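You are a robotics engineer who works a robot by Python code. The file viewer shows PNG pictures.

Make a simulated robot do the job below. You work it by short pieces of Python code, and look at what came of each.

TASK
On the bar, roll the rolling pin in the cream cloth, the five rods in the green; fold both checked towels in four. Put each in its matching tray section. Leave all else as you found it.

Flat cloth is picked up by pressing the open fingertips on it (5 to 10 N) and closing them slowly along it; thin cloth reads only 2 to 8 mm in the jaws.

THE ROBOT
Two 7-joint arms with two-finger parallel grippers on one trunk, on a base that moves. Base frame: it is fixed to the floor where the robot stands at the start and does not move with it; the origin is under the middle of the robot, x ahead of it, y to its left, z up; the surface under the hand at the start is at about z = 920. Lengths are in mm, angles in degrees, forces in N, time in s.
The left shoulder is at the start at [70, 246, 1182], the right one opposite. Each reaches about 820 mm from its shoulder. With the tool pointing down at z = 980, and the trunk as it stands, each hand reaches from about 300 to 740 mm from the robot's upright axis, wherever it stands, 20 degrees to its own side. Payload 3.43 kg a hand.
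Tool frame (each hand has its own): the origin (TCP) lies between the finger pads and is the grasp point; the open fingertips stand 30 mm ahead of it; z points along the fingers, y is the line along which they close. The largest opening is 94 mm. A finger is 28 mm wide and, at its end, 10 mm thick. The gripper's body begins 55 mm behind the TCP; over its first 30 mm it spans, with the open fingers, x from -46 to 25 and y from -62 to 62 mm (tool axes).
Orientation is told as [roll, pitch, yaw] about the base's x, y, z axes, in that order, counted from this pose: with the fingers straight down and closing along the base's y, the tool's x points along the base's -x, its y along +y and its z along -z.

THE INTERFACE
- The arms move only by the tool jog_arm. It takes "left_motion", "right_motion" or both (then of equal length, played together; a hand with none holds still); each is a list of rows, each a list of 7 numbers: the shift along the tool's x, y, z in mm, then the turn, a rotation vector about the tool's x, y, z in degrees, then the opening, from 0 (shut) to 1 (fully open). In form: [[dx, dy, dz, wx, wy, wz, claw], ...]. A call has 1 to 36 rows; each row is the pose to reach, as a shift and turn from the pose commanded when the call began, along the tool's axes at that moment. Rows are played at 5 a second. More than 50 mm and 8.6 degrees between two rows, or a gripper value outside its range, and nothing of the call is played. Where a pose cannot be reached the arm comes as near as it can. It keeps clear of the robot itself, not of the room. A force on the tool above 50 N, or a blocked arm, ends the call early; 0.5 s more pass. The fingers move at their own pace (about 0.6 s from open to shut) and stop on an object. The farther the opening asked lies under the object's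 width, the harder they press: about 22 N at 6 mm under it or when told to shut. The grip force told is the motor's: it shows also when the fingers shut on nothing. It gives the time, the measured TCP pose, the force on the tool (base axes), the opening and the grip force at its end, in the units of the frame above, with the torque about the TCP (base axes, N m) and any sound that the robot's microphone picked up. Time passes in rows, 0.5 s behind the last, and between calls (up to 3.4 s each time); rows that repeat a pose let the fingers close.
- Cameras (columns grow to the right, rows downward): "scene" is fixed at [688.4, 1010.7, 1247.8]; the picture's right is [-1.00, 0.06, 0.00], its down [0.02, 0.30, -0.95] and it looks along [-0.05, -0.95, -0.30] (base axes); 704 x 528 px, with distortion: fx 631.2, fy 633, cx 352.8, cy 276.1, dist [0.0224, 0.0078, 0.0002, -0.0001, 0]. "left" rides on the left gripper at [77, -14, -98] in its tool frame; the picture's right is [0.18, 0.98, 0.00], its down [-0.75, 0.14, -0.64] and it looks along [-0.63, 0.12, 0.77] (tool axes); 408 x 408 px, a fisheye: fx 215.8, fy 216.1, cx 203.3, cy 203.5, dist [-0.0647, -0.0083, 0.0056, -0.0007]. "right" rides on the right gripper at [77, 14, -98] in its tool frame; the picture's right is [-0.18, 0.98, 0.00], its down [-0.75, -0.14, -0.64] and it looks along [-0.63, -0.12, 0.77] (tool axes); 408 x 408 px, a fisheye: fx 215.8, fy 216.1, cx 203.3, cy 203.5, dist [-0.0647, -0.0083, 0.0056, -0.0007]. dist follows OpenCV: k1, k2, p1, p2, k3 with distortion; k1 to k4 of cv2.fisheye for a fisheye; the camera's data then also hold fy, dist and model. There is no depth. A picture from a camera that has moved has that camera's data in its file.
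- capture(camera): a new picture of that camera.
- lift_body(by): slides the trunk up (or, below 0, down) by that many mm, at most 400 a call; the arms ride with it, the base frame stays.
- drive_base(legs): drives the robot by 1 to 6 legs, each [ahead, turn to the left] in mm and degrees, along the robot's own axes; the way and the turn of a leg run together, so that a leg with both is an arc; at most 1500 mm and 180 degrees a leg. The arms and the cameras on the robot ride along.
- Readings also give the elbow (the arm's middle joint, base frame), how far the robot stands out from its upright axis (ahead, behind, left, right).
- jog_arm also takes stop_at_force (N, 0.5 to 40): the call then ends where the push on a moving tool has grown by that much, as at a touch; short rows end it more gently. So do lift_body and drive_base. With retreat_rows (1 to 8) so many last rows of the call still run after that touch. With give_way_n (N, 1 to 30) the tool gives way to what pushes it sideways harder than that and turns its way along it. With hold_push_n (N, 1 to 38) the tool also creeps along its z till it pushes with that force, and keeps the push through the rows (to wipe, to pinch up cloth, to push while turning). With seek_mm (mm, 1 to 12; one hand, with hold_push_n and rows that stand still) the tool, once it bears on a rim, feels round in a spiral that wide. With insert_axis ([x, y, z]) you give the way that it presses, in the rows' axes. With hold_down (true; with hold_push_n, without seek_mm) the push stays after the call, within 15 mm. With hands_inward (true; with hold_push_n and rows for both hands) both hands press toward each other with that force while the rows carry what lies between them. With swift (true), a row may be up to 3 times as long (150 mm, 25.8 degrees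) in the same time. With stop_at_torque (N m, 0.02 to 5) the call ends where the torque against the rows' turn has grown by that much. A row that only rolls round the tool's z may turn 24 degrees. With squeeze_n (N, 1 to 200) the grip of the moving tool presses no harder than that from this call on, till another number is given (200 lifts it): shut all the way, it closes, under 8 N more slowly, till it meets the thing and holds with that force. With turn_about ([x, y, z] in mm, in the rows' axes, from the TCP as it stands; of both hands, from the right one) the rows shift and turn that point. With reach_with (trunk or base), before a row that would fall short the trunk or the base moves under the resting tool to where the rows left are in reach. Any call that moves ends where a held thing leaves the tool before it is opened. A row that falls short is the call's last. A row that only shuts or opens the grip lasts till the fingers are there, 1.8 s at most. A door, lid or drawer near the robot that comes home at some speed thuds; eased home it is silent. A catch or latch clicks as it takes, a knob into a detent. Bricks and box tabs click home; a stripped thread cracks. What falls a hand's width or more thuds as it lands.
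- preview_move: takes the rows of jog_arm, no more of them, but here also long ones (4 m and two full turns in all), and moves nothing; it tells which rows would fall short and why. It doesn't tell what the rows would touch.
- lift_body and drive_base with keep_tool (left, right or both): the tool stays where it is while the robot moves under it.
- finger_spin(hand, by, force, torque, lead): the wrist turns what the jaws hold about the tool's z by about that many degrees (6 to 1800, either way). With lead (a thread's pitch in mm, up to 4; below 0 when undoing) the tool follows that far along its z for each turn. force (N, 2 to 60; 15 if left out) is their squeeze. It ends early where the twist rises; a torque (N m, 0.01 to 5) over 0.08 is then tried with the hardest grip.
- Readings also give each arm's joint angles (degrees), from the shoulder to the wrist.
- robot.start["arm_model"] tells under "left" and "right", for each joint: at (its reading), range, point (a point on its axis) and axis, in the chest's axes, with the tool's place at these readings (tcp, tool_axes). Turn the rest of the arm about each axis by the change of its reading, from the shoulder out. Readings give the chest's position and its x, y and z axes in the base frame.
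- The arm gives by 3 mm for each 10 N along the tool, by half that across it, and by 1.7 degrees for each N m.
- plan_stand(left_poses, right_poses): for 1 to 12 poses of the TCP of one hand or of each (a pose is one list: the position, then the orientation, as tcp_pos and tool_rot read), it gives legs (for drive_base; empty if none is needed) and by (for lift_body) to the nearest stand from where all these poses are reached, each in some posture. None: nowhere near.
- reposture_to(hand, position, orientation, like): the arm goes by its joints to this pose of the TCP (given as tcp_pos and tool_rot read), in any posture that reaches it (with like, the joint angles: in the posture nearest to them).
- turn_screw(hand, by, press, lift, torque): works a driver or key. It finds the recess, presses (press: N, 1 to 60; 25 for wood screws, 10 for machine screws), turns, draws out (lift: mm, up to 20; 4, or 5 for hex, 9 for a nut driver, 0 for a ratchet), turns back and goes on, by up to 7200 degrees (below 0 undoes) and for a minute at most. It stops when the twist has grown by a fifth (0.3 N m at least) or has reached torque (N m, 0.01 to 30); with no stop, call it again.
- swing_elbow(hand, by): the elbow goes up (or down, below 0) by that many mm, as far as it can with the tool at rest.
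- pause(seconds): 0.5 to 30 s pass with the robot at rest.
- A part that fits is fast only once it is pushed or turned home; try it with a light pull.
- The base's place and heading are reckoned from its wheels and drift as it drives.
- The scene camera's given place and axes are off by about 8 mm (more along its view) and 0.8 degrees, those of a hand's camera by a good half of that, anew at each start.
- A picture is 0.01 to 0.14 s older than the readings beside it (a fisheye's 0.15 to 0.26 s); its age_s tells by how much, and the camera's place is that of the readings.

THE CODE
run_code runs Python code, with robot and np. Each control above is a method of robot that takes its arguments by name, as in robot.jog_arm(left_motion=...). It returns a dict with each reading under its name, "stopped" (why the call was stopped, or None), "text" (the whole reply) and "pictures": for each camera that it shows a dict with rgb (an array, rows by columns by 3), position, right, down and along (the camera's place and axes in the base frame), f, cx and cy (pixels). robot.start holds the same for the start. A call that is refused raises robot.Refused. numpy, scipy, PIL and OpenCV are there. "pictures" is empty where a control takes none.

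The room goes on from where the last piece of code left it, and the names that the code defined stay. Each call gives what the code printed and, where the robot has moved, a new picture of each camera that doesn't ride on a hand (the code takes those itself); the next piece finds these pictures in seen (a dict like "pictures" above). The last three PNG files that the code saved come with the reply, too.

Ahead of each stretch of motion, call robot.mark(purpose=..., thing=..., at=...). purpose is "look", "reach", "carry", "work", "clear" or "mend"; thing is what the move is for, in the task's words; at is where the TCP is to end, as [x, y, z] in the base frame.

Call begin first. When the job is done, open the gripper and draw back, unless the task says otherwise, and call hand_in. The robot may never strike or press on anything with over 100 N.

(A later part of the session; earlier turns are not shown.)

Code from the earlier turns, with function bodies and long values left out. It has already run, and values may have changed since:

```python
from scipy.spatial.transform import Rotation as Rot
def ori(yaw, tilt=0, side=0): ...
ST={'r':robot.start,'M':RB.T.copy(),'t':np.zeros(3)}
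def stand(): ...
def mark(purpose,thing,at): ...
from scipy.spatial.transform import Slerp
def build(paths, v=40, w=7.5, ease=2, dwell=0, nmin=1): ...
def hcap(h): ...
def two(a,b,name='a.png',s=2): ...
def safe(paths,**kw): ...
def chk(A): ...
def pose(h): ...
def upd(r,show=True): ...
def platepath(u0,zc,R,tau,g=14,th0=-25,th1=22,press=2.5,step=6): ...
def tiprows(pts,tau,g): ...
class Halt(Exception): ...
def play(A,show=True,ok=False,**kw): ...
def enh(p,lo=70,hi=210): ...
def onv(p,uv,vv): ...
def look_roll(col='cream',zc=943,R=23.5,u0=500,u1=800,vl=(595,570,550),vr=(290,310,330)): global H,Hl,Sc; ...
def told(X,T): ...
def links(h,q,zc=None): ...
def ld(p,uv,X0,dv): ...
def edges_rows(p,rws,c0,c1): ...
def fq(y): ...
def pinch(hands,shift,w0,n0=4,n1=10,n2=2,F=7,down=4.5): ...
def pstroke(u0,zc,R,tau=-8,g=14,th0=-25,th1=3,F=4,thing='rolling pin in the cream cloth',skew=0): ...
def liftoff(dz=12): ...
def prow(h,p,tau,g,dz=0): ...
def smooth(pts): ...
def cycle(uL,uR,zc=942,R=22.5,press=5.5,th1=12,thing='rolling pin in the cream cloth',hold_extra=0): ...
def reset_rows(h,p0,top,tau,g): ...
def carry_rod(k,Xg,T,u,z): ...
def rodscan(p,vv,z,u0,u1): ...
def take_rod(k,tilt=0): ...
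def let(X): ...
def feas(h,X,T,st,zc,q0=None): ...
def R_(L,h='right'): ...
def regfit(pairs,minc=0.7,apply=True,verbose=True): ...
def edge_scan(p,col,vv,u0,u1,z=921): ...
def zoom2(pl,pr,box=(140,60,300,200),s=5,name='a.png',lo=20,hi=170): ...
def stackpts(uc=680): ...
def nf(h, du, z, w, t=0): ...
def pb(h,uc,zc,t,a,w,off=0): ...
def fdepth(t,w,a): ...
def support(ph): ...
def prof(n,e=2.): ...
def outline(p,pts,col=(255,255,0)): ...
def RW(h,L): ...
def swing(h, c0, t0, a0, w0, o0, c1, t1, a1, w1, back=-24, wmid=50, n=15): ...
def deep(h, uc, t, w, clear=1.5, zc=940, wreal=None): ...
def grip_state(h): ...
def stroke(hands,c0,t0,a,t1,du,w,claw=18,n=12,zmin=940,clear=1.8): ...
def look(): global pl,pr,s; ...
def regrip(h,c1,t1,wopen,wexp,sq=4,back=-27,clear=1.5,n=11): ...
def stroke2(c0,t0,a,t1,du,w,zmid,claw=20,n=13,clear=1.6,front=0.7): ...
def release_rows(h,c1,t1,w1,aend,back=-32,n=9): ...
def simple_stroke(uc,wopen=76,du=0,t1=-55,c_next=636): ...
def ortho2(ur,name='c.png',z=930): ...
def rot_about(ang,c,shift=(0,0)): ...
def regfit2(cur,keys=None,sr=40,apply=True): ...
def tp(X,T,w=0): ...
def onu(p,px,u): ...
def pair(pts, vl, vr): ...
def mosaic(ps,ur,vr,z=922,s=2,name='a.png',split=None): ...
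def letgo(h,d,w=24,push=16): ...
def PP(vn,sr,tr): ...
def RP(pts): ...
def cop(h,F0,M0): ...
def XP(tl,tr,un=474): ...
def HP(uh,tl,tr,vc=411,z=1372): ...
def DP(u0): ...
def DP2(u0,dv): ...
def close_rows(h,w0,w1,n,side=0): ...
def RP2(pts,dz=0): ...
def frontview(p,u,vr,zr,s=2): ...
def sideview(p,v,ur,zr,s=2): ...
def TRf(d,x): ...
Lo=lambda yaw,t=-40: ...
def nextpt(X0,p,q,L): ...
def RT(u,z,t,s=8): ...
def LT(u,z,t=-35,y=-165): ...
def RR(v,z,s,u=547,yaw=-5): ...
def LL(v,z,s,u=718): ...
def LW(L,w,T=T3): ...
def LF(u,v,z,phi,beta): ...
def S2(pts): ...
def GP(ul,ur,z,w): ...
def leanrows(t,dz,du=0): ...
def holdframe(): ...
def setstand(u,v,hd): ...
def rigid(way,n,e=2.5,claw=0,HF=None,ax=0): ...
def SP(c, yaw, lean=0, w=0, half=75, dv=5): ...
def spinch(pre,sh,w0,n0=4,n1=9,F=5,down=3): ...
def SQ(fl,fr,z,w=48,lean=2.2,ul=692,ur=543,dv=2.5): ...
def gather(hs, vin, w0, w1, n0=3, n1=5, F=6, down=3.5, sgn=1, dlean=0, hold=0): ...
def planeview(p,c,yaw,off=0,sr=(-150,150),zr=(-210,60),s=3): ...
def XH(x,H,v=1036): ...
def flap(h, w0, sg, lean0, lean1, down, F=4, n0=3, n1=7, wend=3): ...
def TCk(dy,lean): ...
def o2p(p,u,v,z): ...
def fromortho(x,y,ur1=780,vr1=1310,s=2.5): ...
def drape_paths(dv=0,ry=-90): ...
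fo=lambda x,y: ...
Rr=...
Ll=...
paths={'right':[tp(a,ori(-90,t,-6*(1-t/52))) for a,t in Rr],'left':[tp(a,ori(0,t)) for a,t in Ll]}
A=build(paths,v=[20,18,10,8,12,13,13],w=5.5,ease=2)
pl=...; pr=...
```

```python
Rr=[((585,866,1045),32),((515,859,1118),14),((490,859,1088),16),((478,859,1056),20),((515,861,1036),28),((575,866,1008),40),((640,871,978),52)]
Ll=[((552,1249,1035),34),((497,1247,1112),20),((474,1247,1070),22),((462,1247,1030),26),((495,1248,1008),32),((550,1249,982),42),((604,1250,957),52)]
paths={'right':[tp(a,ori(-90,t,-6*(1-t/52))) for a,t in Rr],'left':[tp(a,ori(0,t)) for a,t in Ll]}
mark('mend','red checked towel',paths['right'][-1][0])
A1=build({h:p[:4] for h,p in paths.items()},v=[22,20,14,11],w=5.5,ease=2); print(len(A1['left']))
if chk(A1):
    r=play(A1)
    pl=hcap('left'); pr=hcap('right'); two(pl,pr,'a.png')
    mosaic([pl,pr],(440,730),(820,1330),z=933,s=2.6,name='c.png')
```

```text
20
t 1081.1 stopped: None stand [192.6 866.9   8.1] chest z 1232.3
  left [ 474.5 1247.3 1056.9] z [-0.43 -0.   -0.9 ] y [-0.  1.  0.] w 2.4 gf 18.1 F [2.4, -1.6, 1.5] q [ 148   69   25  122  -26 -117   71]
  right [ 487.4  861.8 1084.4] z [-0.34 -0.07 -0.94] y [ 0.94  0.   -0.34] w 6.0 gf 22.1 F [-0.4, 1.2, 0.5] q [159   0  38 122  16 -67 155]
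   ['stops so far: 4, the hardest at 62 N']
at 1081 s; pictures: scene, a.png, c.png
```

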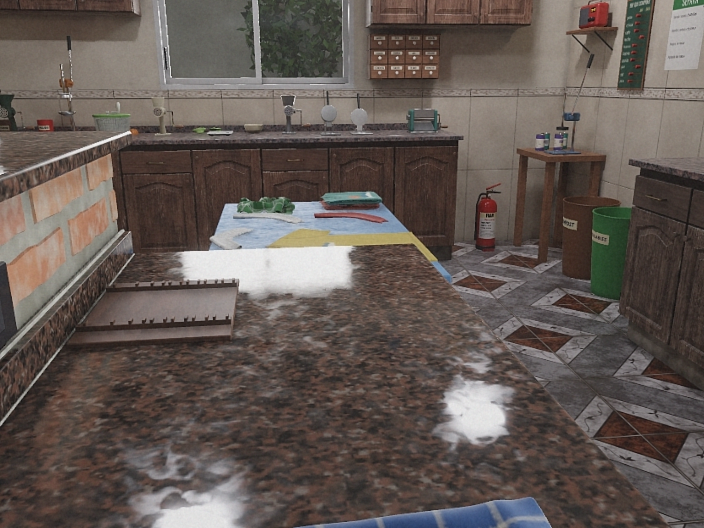

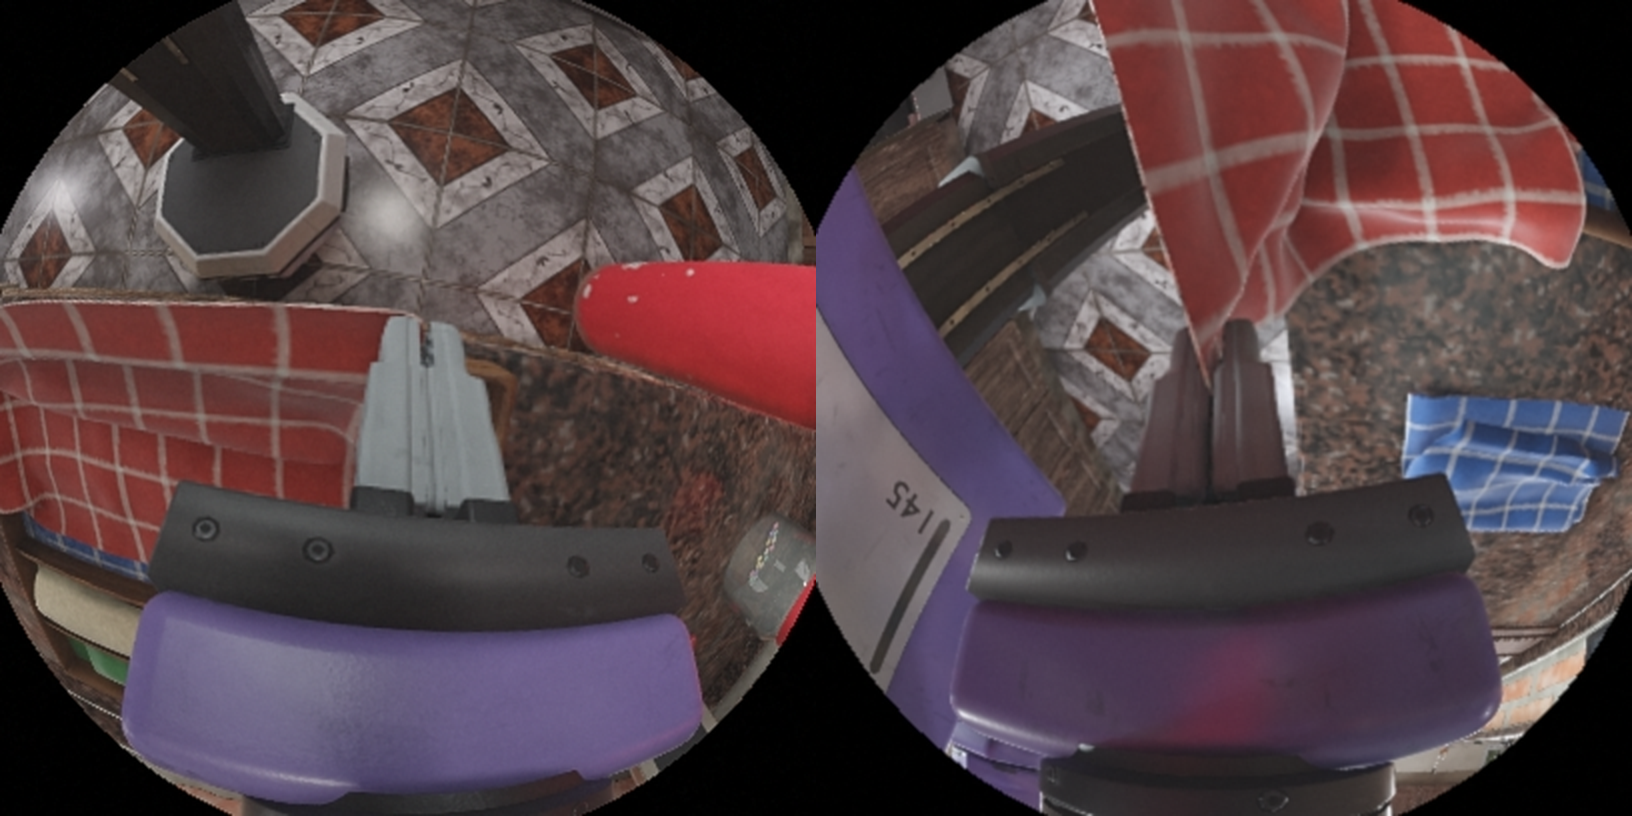

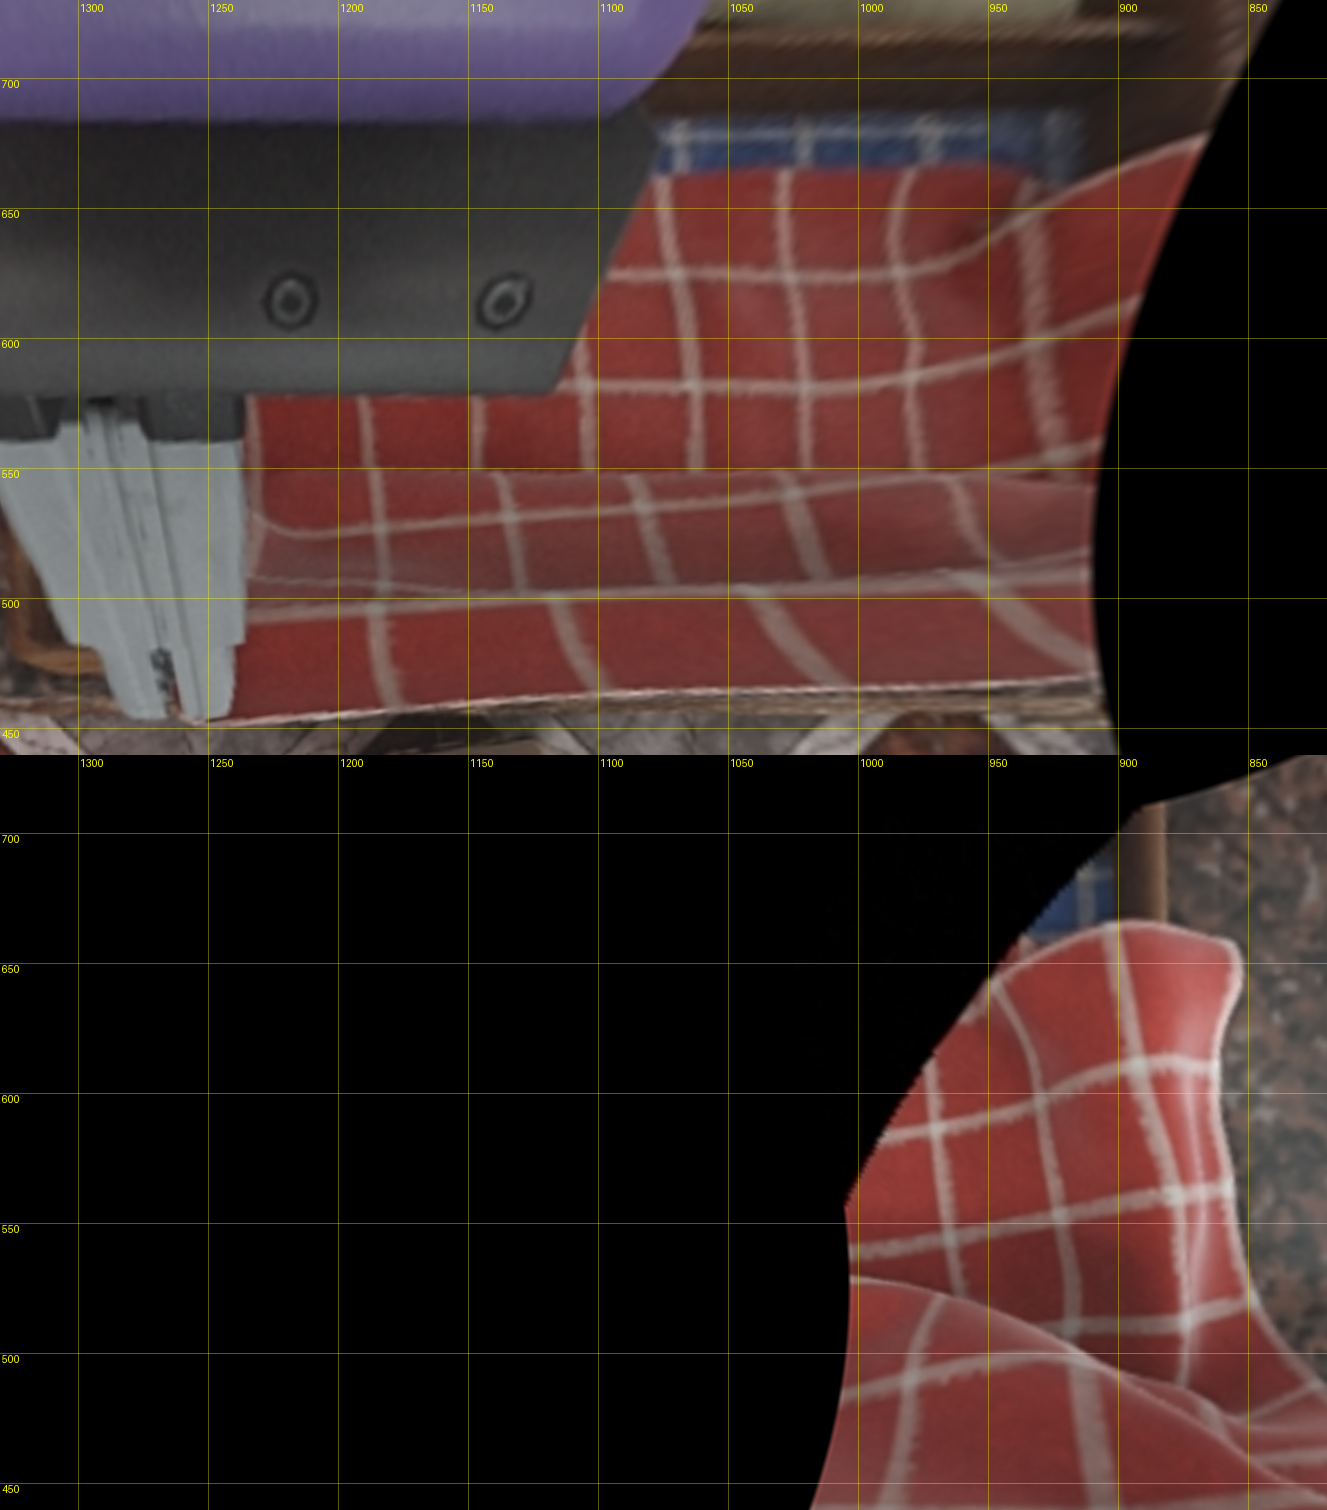

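```python
Rr=[((478,859,1085),20),((476,859,1092),20),((470,859,1080),22),((470,859,1066),22)]
Ll=[((455,1246,1075),28),((448,1246,1092),30),((432,1246,1065),32),((428,1246,1040),34)]
paths={'right':[tp(a,ori(-90,t,-6*(1-t/52))) for a,t in Rr],'left':[tp(a,ori(0,t)) for a,t in Ll]}
mark('mend','red checked towel',paths['left'][-1][0])
A1=build(paths,v=[14,7,9,9],w=5.5,ease=2); print(len(A1['left']))
if chk(A1):
    r=play(A1)
    pl=hcap('left'); pr=hcap('right'); two(pl,pr,'a.png')
    mosaic([pl,pr],(440,730),(820,1330),z=933,s=2.6,name='c.png')
```

```text
15
t 1084.4 stopped: None stand [192.6 866.9   8.1] chest z 1232.6
  left [ 445.5 1245.  1065.5] z [-0.56  0.   -0.83] y [-0.  1.  0.] w 2.4 gf 18.1 F [2.2, -2.0, 2.1] q [ 151   67   21  124  -17 -124   75]
  right [ 482.   860.4 1093.3] z [-0.38 -0.05 -0.92] y [ 0.93 -0.   -0.38] w 6.0 gf 21.6 F [-0.8, 1.8, 0.5] q [158   2  38 123  18 -70 156]
   ['stops so far: 4, the hardest at 62 N']
at 1084 s; pictures: scene, a.png, c.png
```

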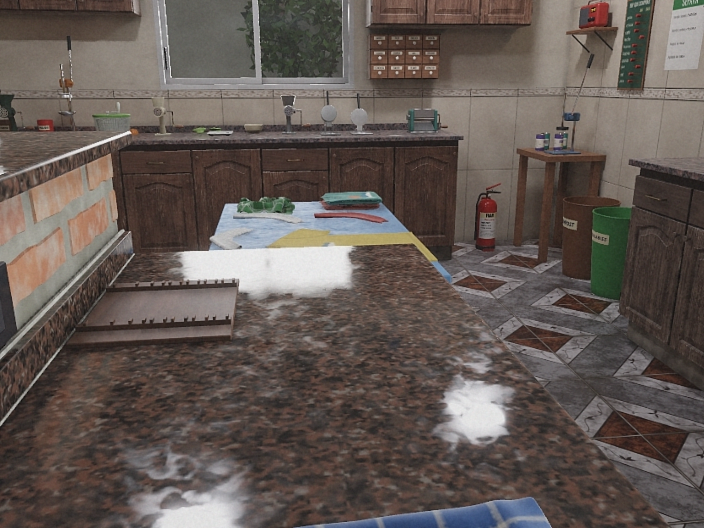

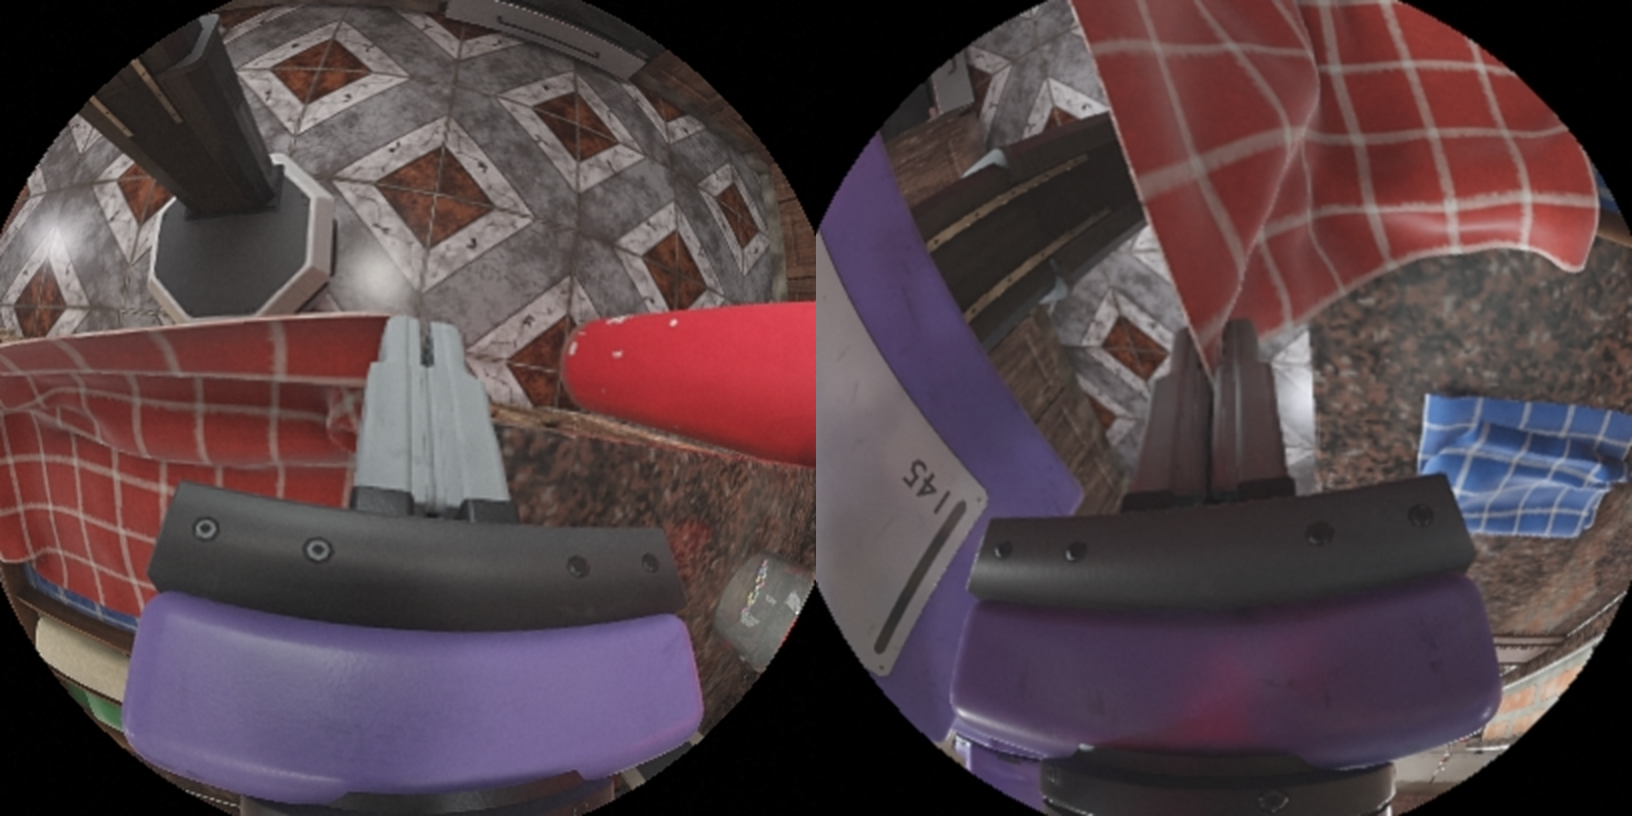

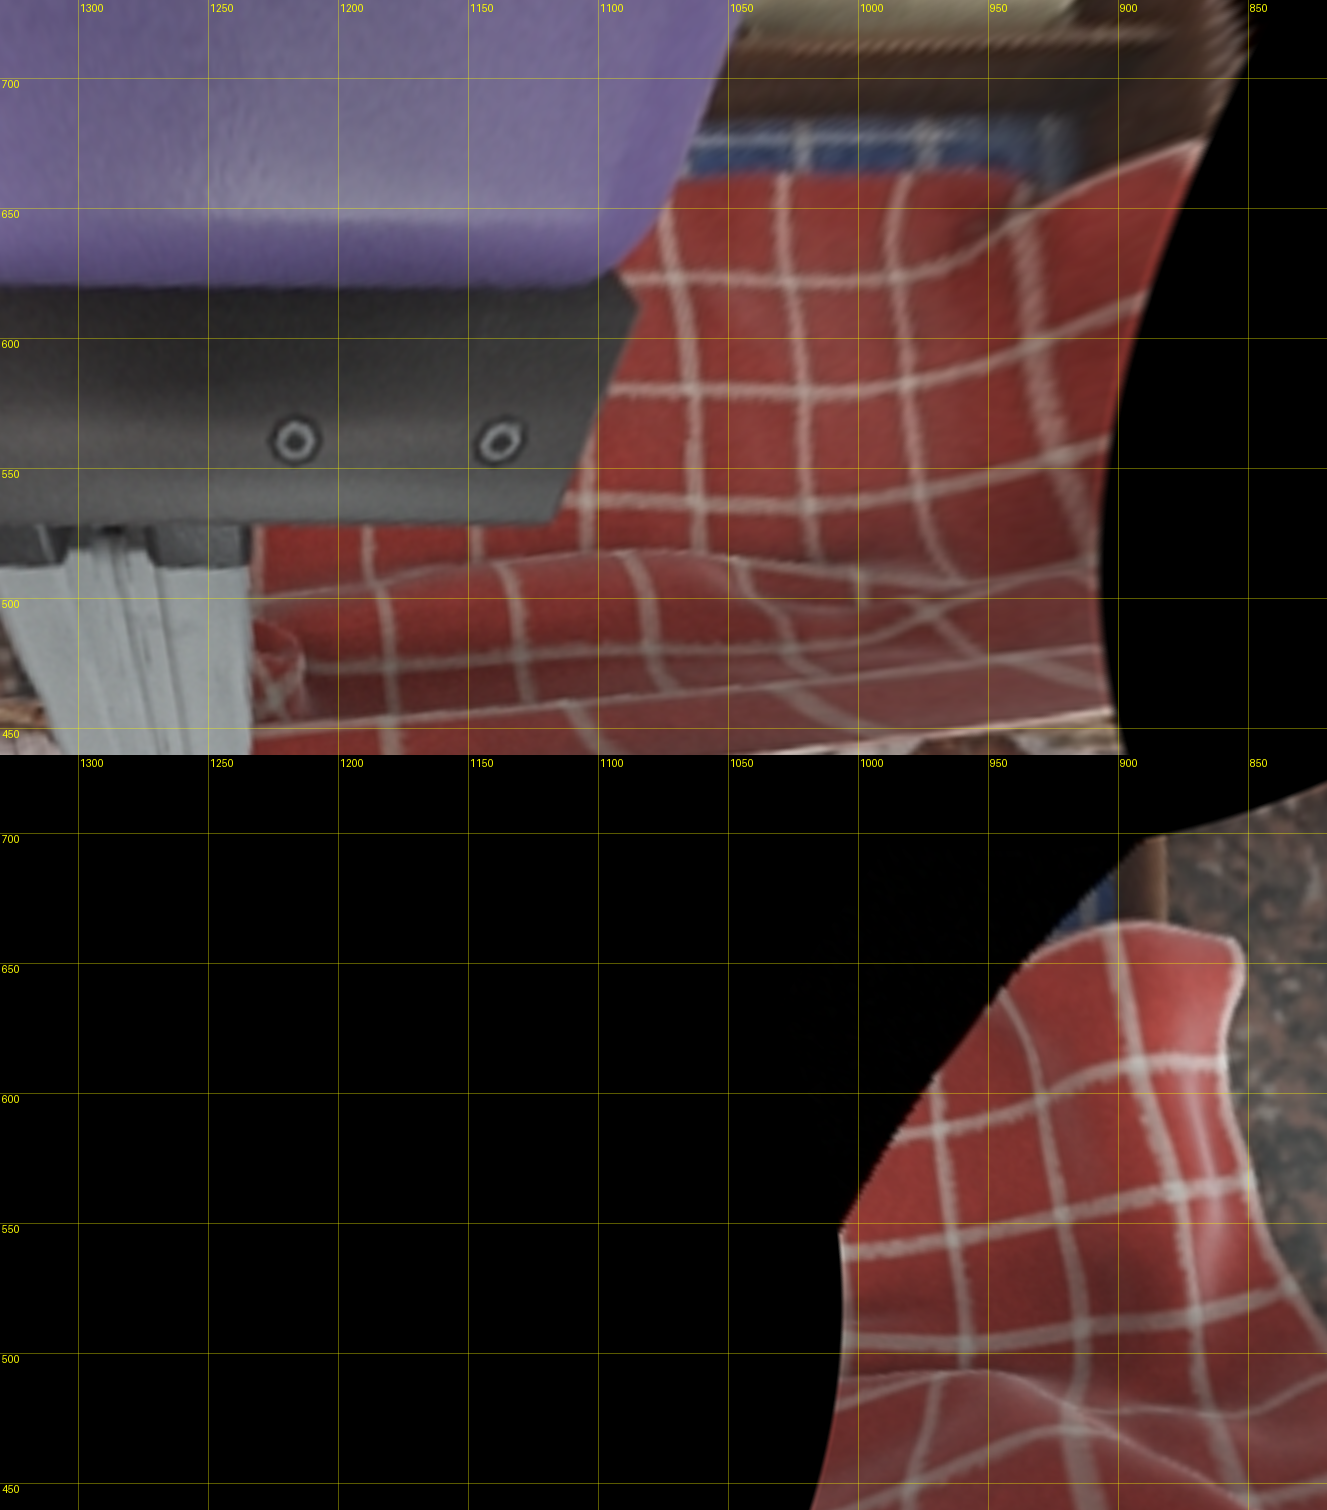

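```python
Rr=[((498,860,1052),26),((545,863,1026),34),((595,867,1000),44),((640,871,978),52)]
Ll=[((468,1247,1026),36),((518,1248,1002),41),((564,1249,978),47),((604,1250,957),52)]
paths={'right':[tp(a,ori(-90,t,-6*(1-t/52))) for a,t in Rr],'left':[tp(a,ori(0,t)) for a,t in Ll]}
mark('work','red checked towel',paths['left'][-1][0])
A1=build(paths,v=13,w=5.5,ease=2); print(len(A1['left']))
if chk(A1):
    r=play(A1)
    pl=hcap('left'); pr=hcap('right'); two(pl,pr,'a.png')
    mosaic([pl,pr],(470,730),(820,1330),z=933,s=2.6,name='c.png')
```

```text
19
t 1089.0 stopped: None stand [192.6 866.9   8.1] chest z 1232.0
  left [ 628.1 1248.6  974.9] z [-0.79  0.   -0.61] y [0.   1.   0.01] w 2.4 gf 18.3 F [2.7, -2.2, 4.0] q [ 100   21   31   53   15 -141   58]
  right [663.5 870.6 996.4] z [-0.79 -0.   -0.62] y [ 0.62  0.   -0.79] w 6.0 gf 22.1 F [-1.5, 2.6, 1.1] q [ 104   -3   28   54   41 -125  165]
   ['stops so far: 4, the hardest at 62 N']
at 1089 s; pictures: scene, a.png, c.png
```

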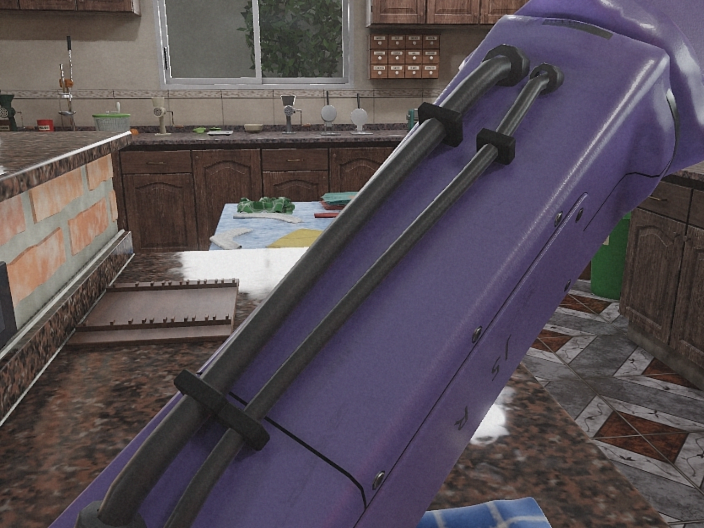

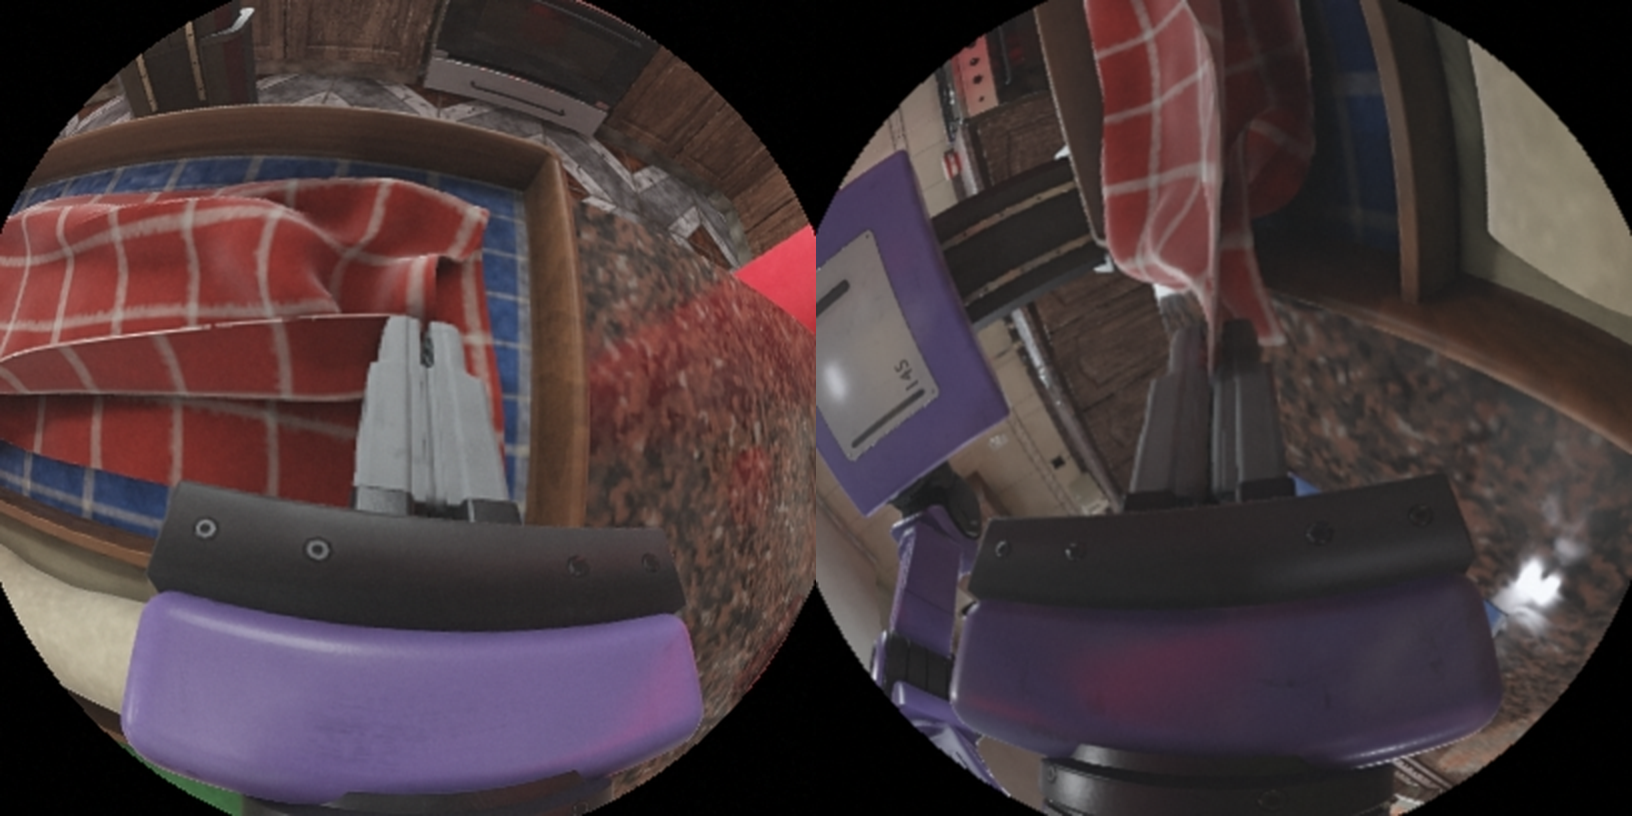

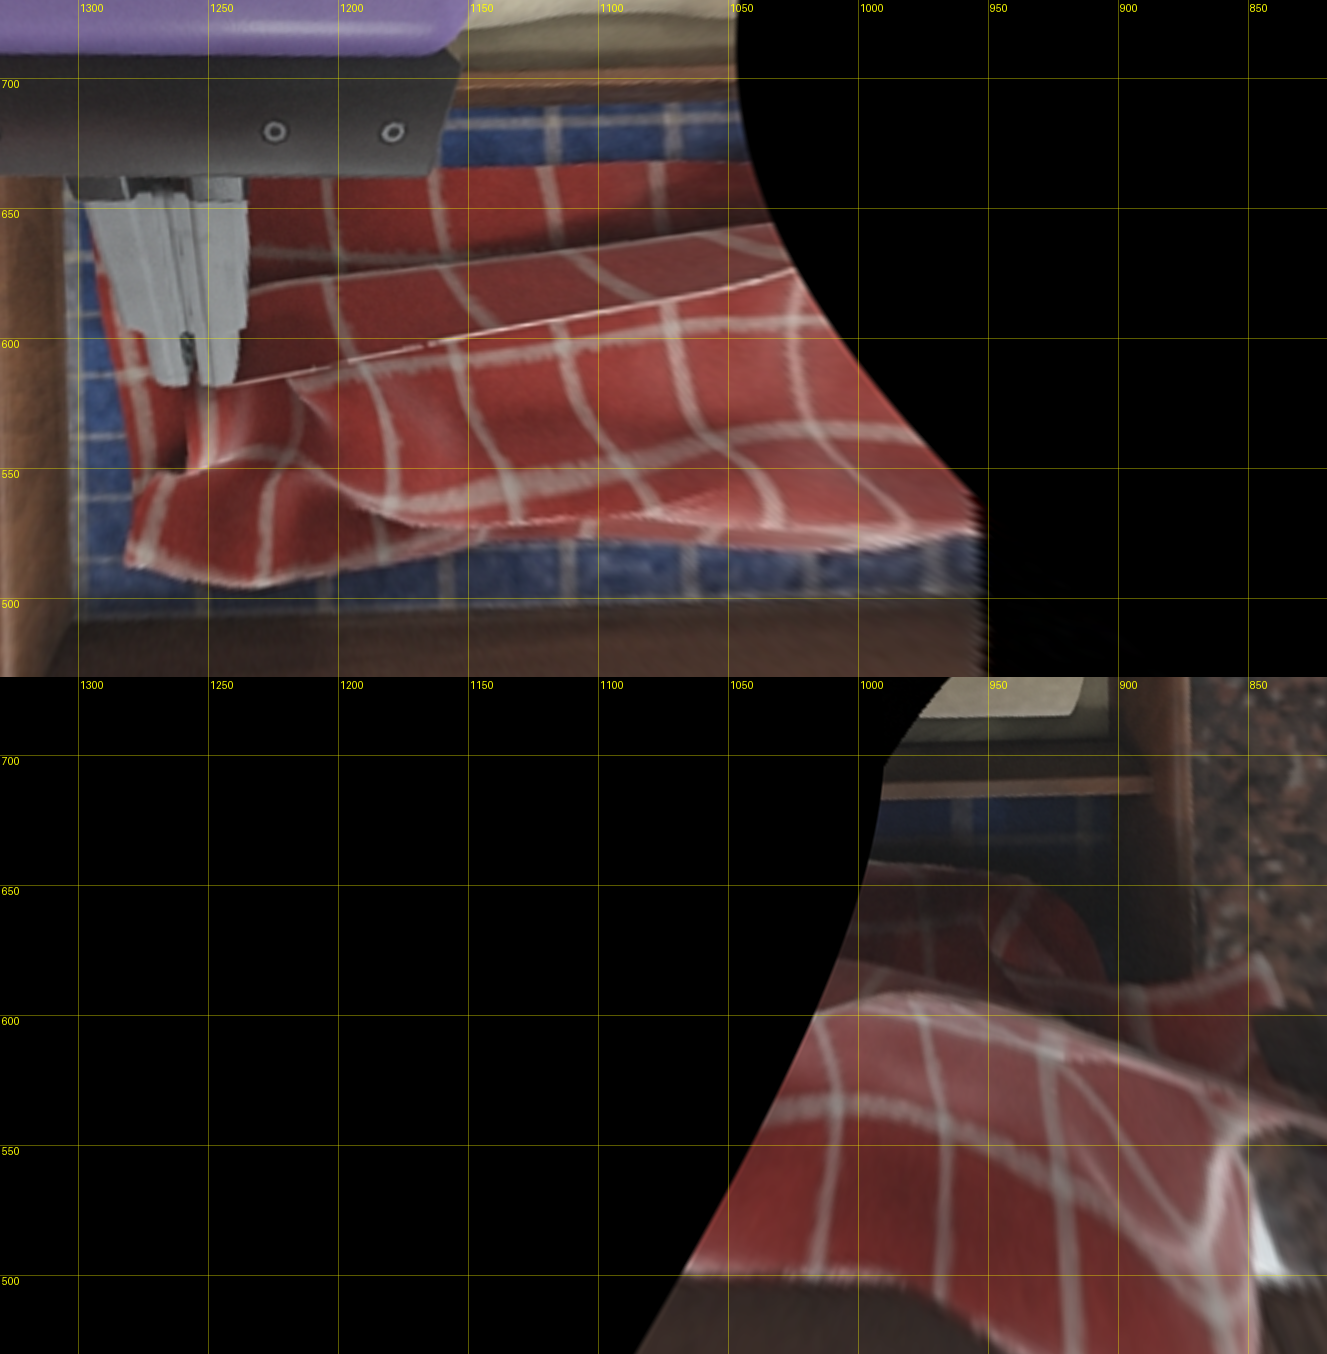

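```python
Tl=ori(0,52)
mark('work','red checked towel',tp((622,1252,957),Tl)[0])
r=safe({'left':[tp((621,1252,958),Tl)],'right':[tp((650,873,976),ori(-90,52))]},v=7,ease=1,show=False)
mark('clear','red checked towel',tp((655,1250,1030),ori(0,35))[0])
Pl=[tp((625,1256,959),Tl,26),tp((660,1256,990),ori(0,48),34),tp((655,1240,1050),ori(0,30),34)]
r=safe({'left':Pl},v=[3,14,20],ease=1,dwell=1)
pl=hcap('left'); pr=hcap('right'); two(pl,pr,'a.png')
mosaic([pl,pr],(470,730),(820,1330),z=933,s=2.6,name='c.png')
```

```text
['stops so far: 4, the hardest at 62 N']
t 1093.0 stopped: None stand [192.6 866.9   8.1] chest z 1231.0
  left [ 671.4 1239.1 1074.3] z [-0.5   0.   -0.86] y [0. 1. 0.] w 34.4 gf 0.1 F [1.8, -1.2, 1.4] q [ 123   22   25   66    6 -117   44]
  right [673.9 873.6 994.4] z [-0.79 -0.   -0.62] y [ 0.62  0.   -0.79] w 6.0 gf 21.9 F [-1.5, 2.9, 1.3] q [ 102   -4   28   49   43 -129  168]
   ['stops so far: 4, the hardest at 62 N']
at 1093 s; pictures: scene, a.png, c.png
```

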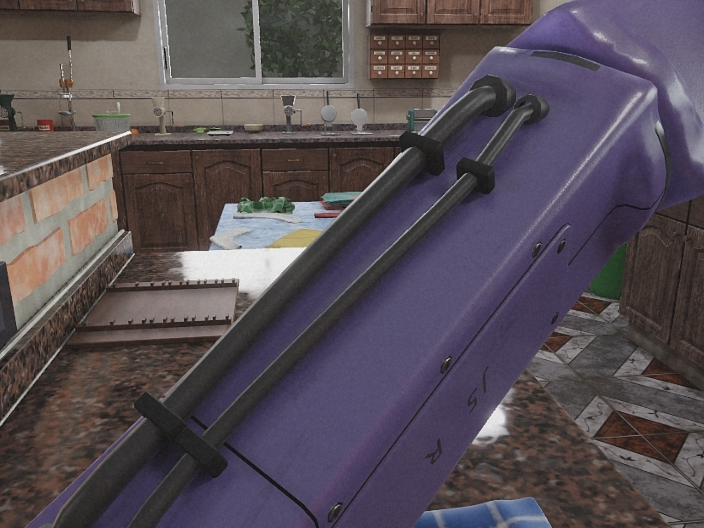

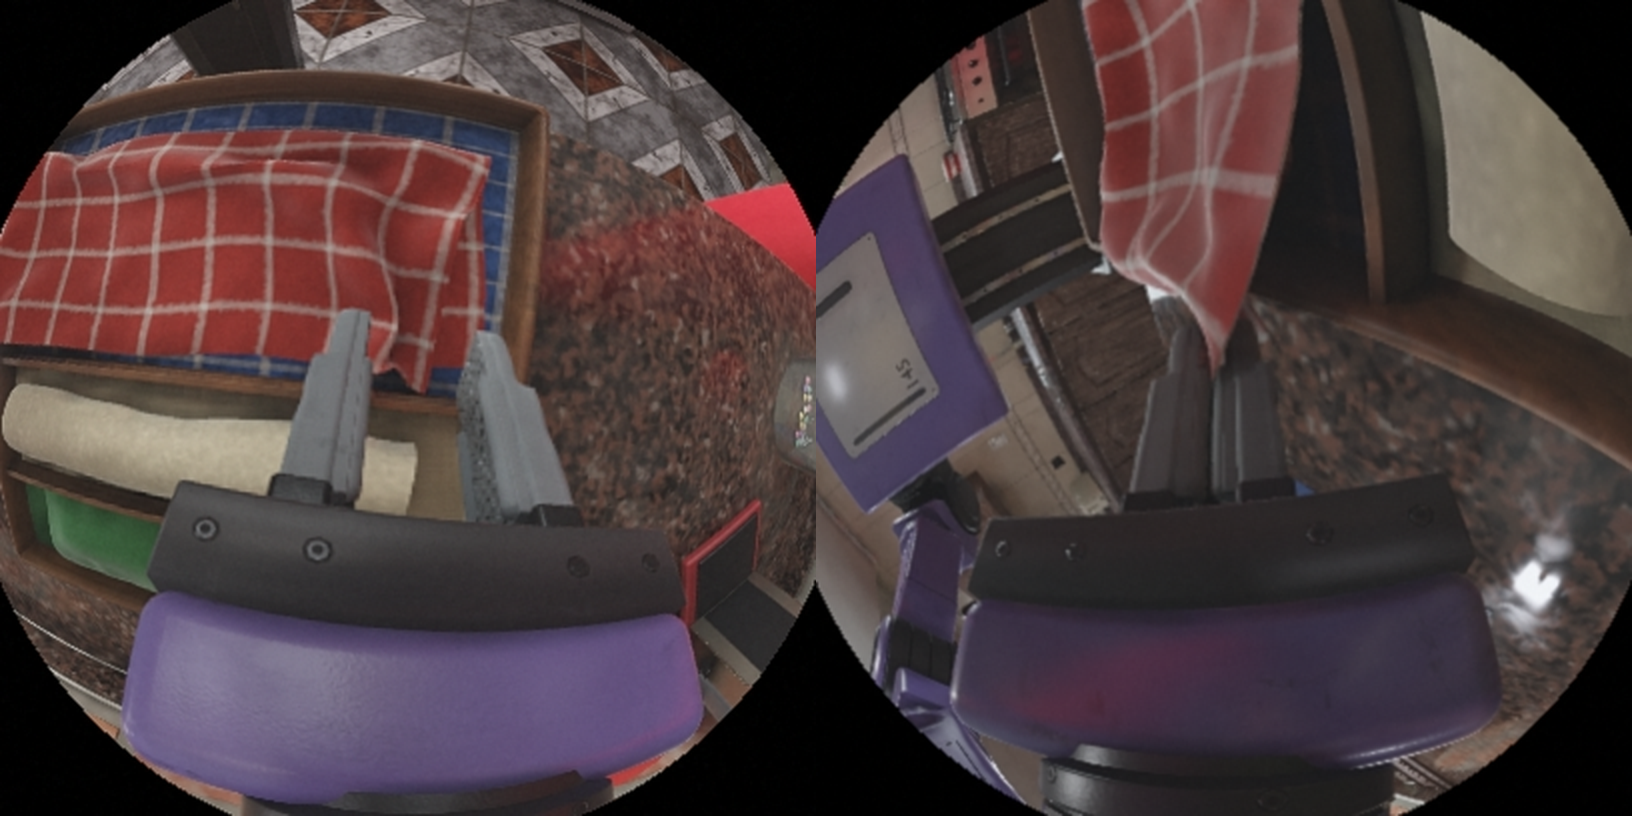

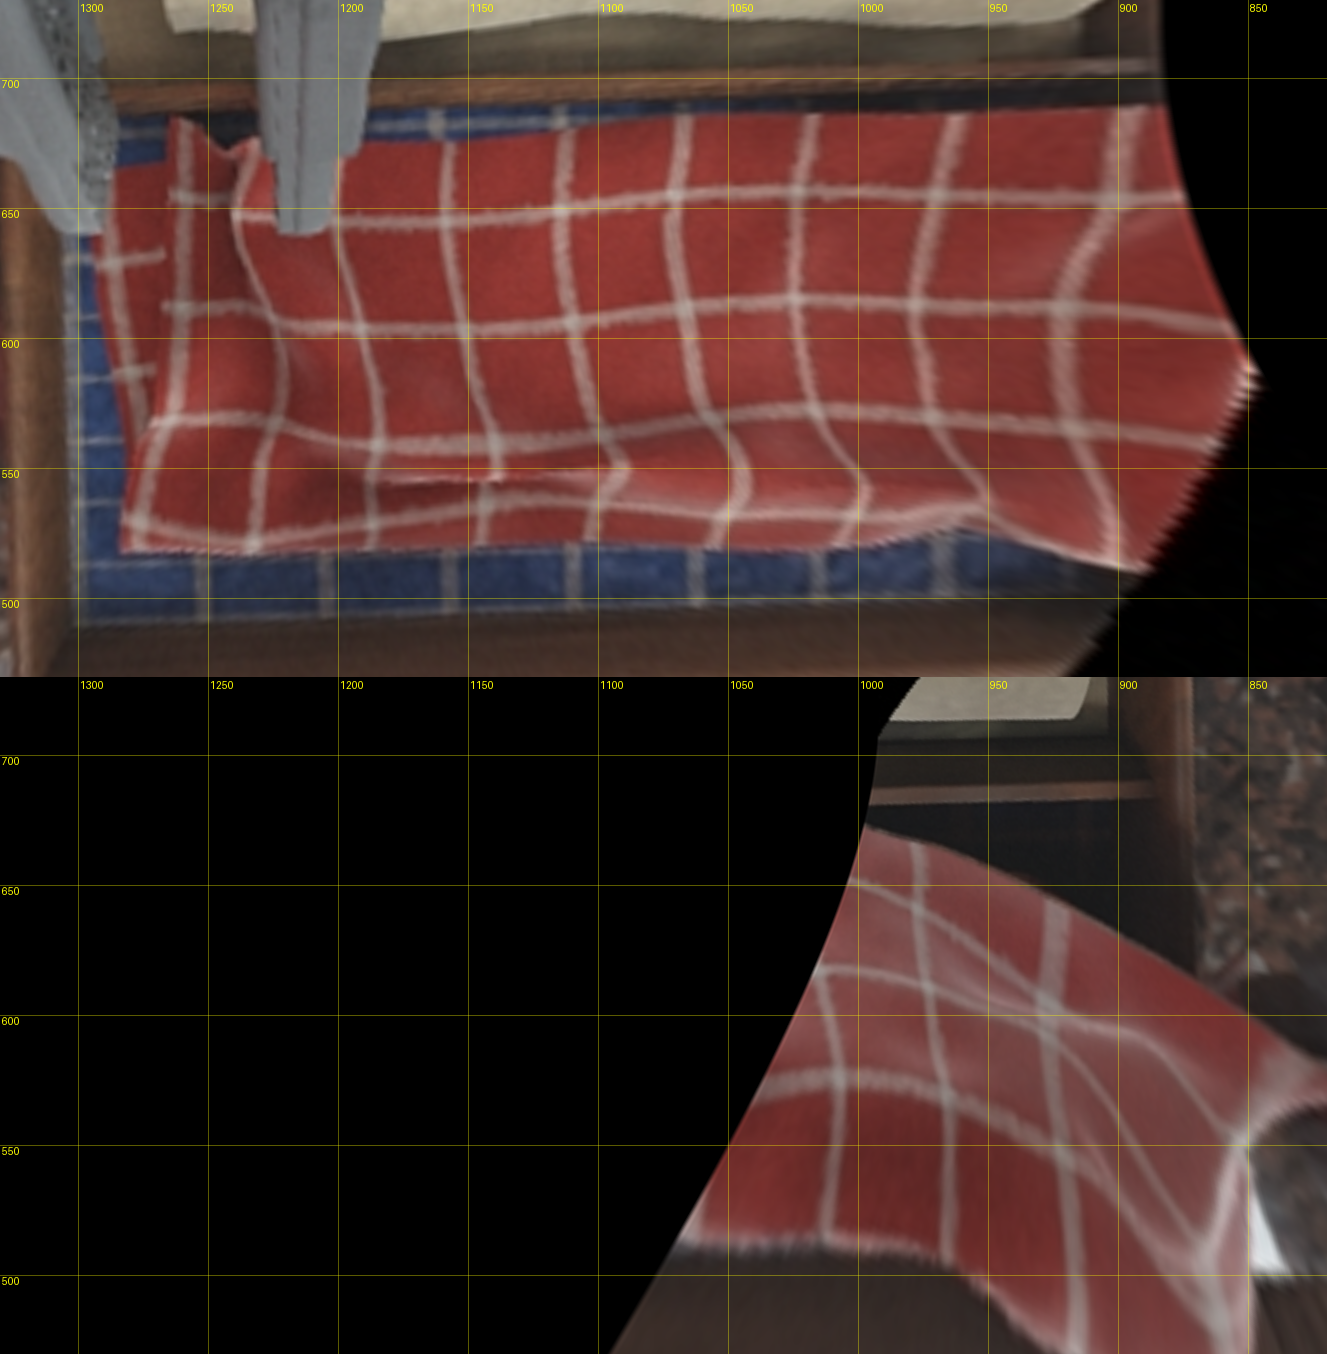

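```python
st=stand(); zc=ST['r']['chest position'][2]
def show(h,X,T,nm=''):
    e,q=feas(h,*tp(X,T)[:2],st,zc); print(h,nm,X,round(e,1),np.round(q).astype(int))
for yaw in (0,180):
    for X,s in [((610,850,950),55),((668,885,960),55),((668,905,1150),25),((668,1010,1080),15),((668,1105,950),15),((668,1105,950),0)]:
        show('right',X,ori(yaw,0,s),f'y{yaw} s{s}')
for yaw in (-90,90):
    for X,s in [((525,875,945),0),((525,875,945),15),((525,905,1150),-20),((525,1010,1080),-35),((525,1105,950),-50)]:
        show('left',X,ori(yaw,0,s),f'y{yaw} s{s}')
```

```text
right y0 s55 (610, 850, 950) 0.0 [ 95  66  56 123 -41 -24  27]
right y0 s55 (668, 885, 960) 0.0 [ 91  55  65 111 -36 -29  30]
right y0 s25 (668, 905, 1150) 0.0 [129  36  64 105 -30 -70  83]
right y0 s15 (668, 1010, 1080) 0.0 [125   8  59  87 -28 -67  87]
right y0 s15 (668, 1105, 950) 0.0 [108 -15  51  64 -29 -57  82]
right y0 s0 (668, 1105, 950) 4.5 [  82  -19   90   45  -65 -104  105]
right y180 s55 (610, 850, 950) 0.0 [132   6   1 123 103 -58 116]
right y180 s55 (668, 885, 960) 0.0 [129   5   6 111  96 -55 129]
right y180 s25 (668, 905, 1150) 0.0 [127  37  66 105 -31 -71 -95]
right y180 s15 (668, 1010, 1080) 0.0 [120  10  65  87 -34 -71 -88]
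right y180 s15 (668, 1105, 950) 0.0 [101 -10  62  64 -44 -64 -90]
right y180 s0 (668, 1105, 950) 4.7 [  82  -19   90   45  -65 -104  -75]
left y-90 s0 (525, 875, 945) 0.0 [112   7  63 114 -58 -71  20]
left y-90 s15 (525, 875, 945) 0.0 [112  -5  63 104 -47 -87  26]
left y-90 s-20 (525, 905, 1150) 0.0 [135  34  71 123 -27 -70  -3]
left y-90 s-35 (525, 1010, 1080) 0.0 [130  66  54 134 -36 -63 -29]
left y-90 s-50 (525, 1105, 950) 0.0 [115  81  39 121 -27 -58 -75]
left y90 s0 (525, 875, 945) 0.0 [145 -19  44 114 -14 -36 156]
left y90 s15 (525, 875, 945) 29.6 [139 -19  47 107 -19 -54 168]
left y90 s-20 (525, 905, 1150) 0.0 [166  16  44 123   9 -54 139]
left y90 s-35 (525, 1010, 1080) 0.0 [166  27  14 134  21 -44  93]
left y90 s-50 (525, 1105, 950) 0.0 [140  41  -3 121  32 -49  53]
at 1093 s; pictures: none, as the robot has not moved
```

```python
X,T=pose('right')
P1=(X-T[:,1]*7,T,20); P2=(X-T[:,1]*7-T[:,2]*42,T,22)
mark('clear','red checked towel',P2[0])
r=safe({'right':[P1,P2]},v=[3,12],ease=1,show=False)
TR=ori(0,0,55)
Rm=Slerp([0,1],Rot.from_matrix([T,TR]))(0.5).as_matrix()
Pr=[tp((672,835,1015),Rm,28),tp((632,822,985),TR,30)]
Pl=[tp((590,1100,1060),ori(-45,10,-5),40),tp((528,930,1035),ori(-90,0,-12),45)]
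mark('reach','red checked towel',Pr[-1][0])
r=safe({'right':Pr,'left':Pl},v=30,w=7,ease=2)
pl=hcap('left'); pr=hcap('right'); two(pl,pr,'a.png')
```

```text
NOT PLAYED: right hand would fall short: row 7 (row 7: joint 7 at its end (1 is at the shoulder); short by 5.0 mm and 0.0 degrees; another posture of the arm reaches the last pose; with reach_with the robot looks for a place from which the rows are in reach)
t 1097.7 stopped: None stand [192.6 866.9   8.1] chest z 1231.8
  left [ 527.4  935.  1064.8] z [-0.   -0.2  -0.98] y [ 1.  0. -0.] w 43.6 gf 0.2 F [1.0, -0.8, 0.5] q [127  28  61 126 -47 -63   1]
  right [ 631.7  796.8 1002.9] z [-0.01  0.82 -0.58] y [0.   0.58 0.82] w 29.6 gf 0.1 F [-0.5, 0.7, 0.5] q [109  68  47 121 -28 -33  22]
   ['stops so far: 4, the hardest at 62 N']
at 1098 s; pictures: scene, a.png
```

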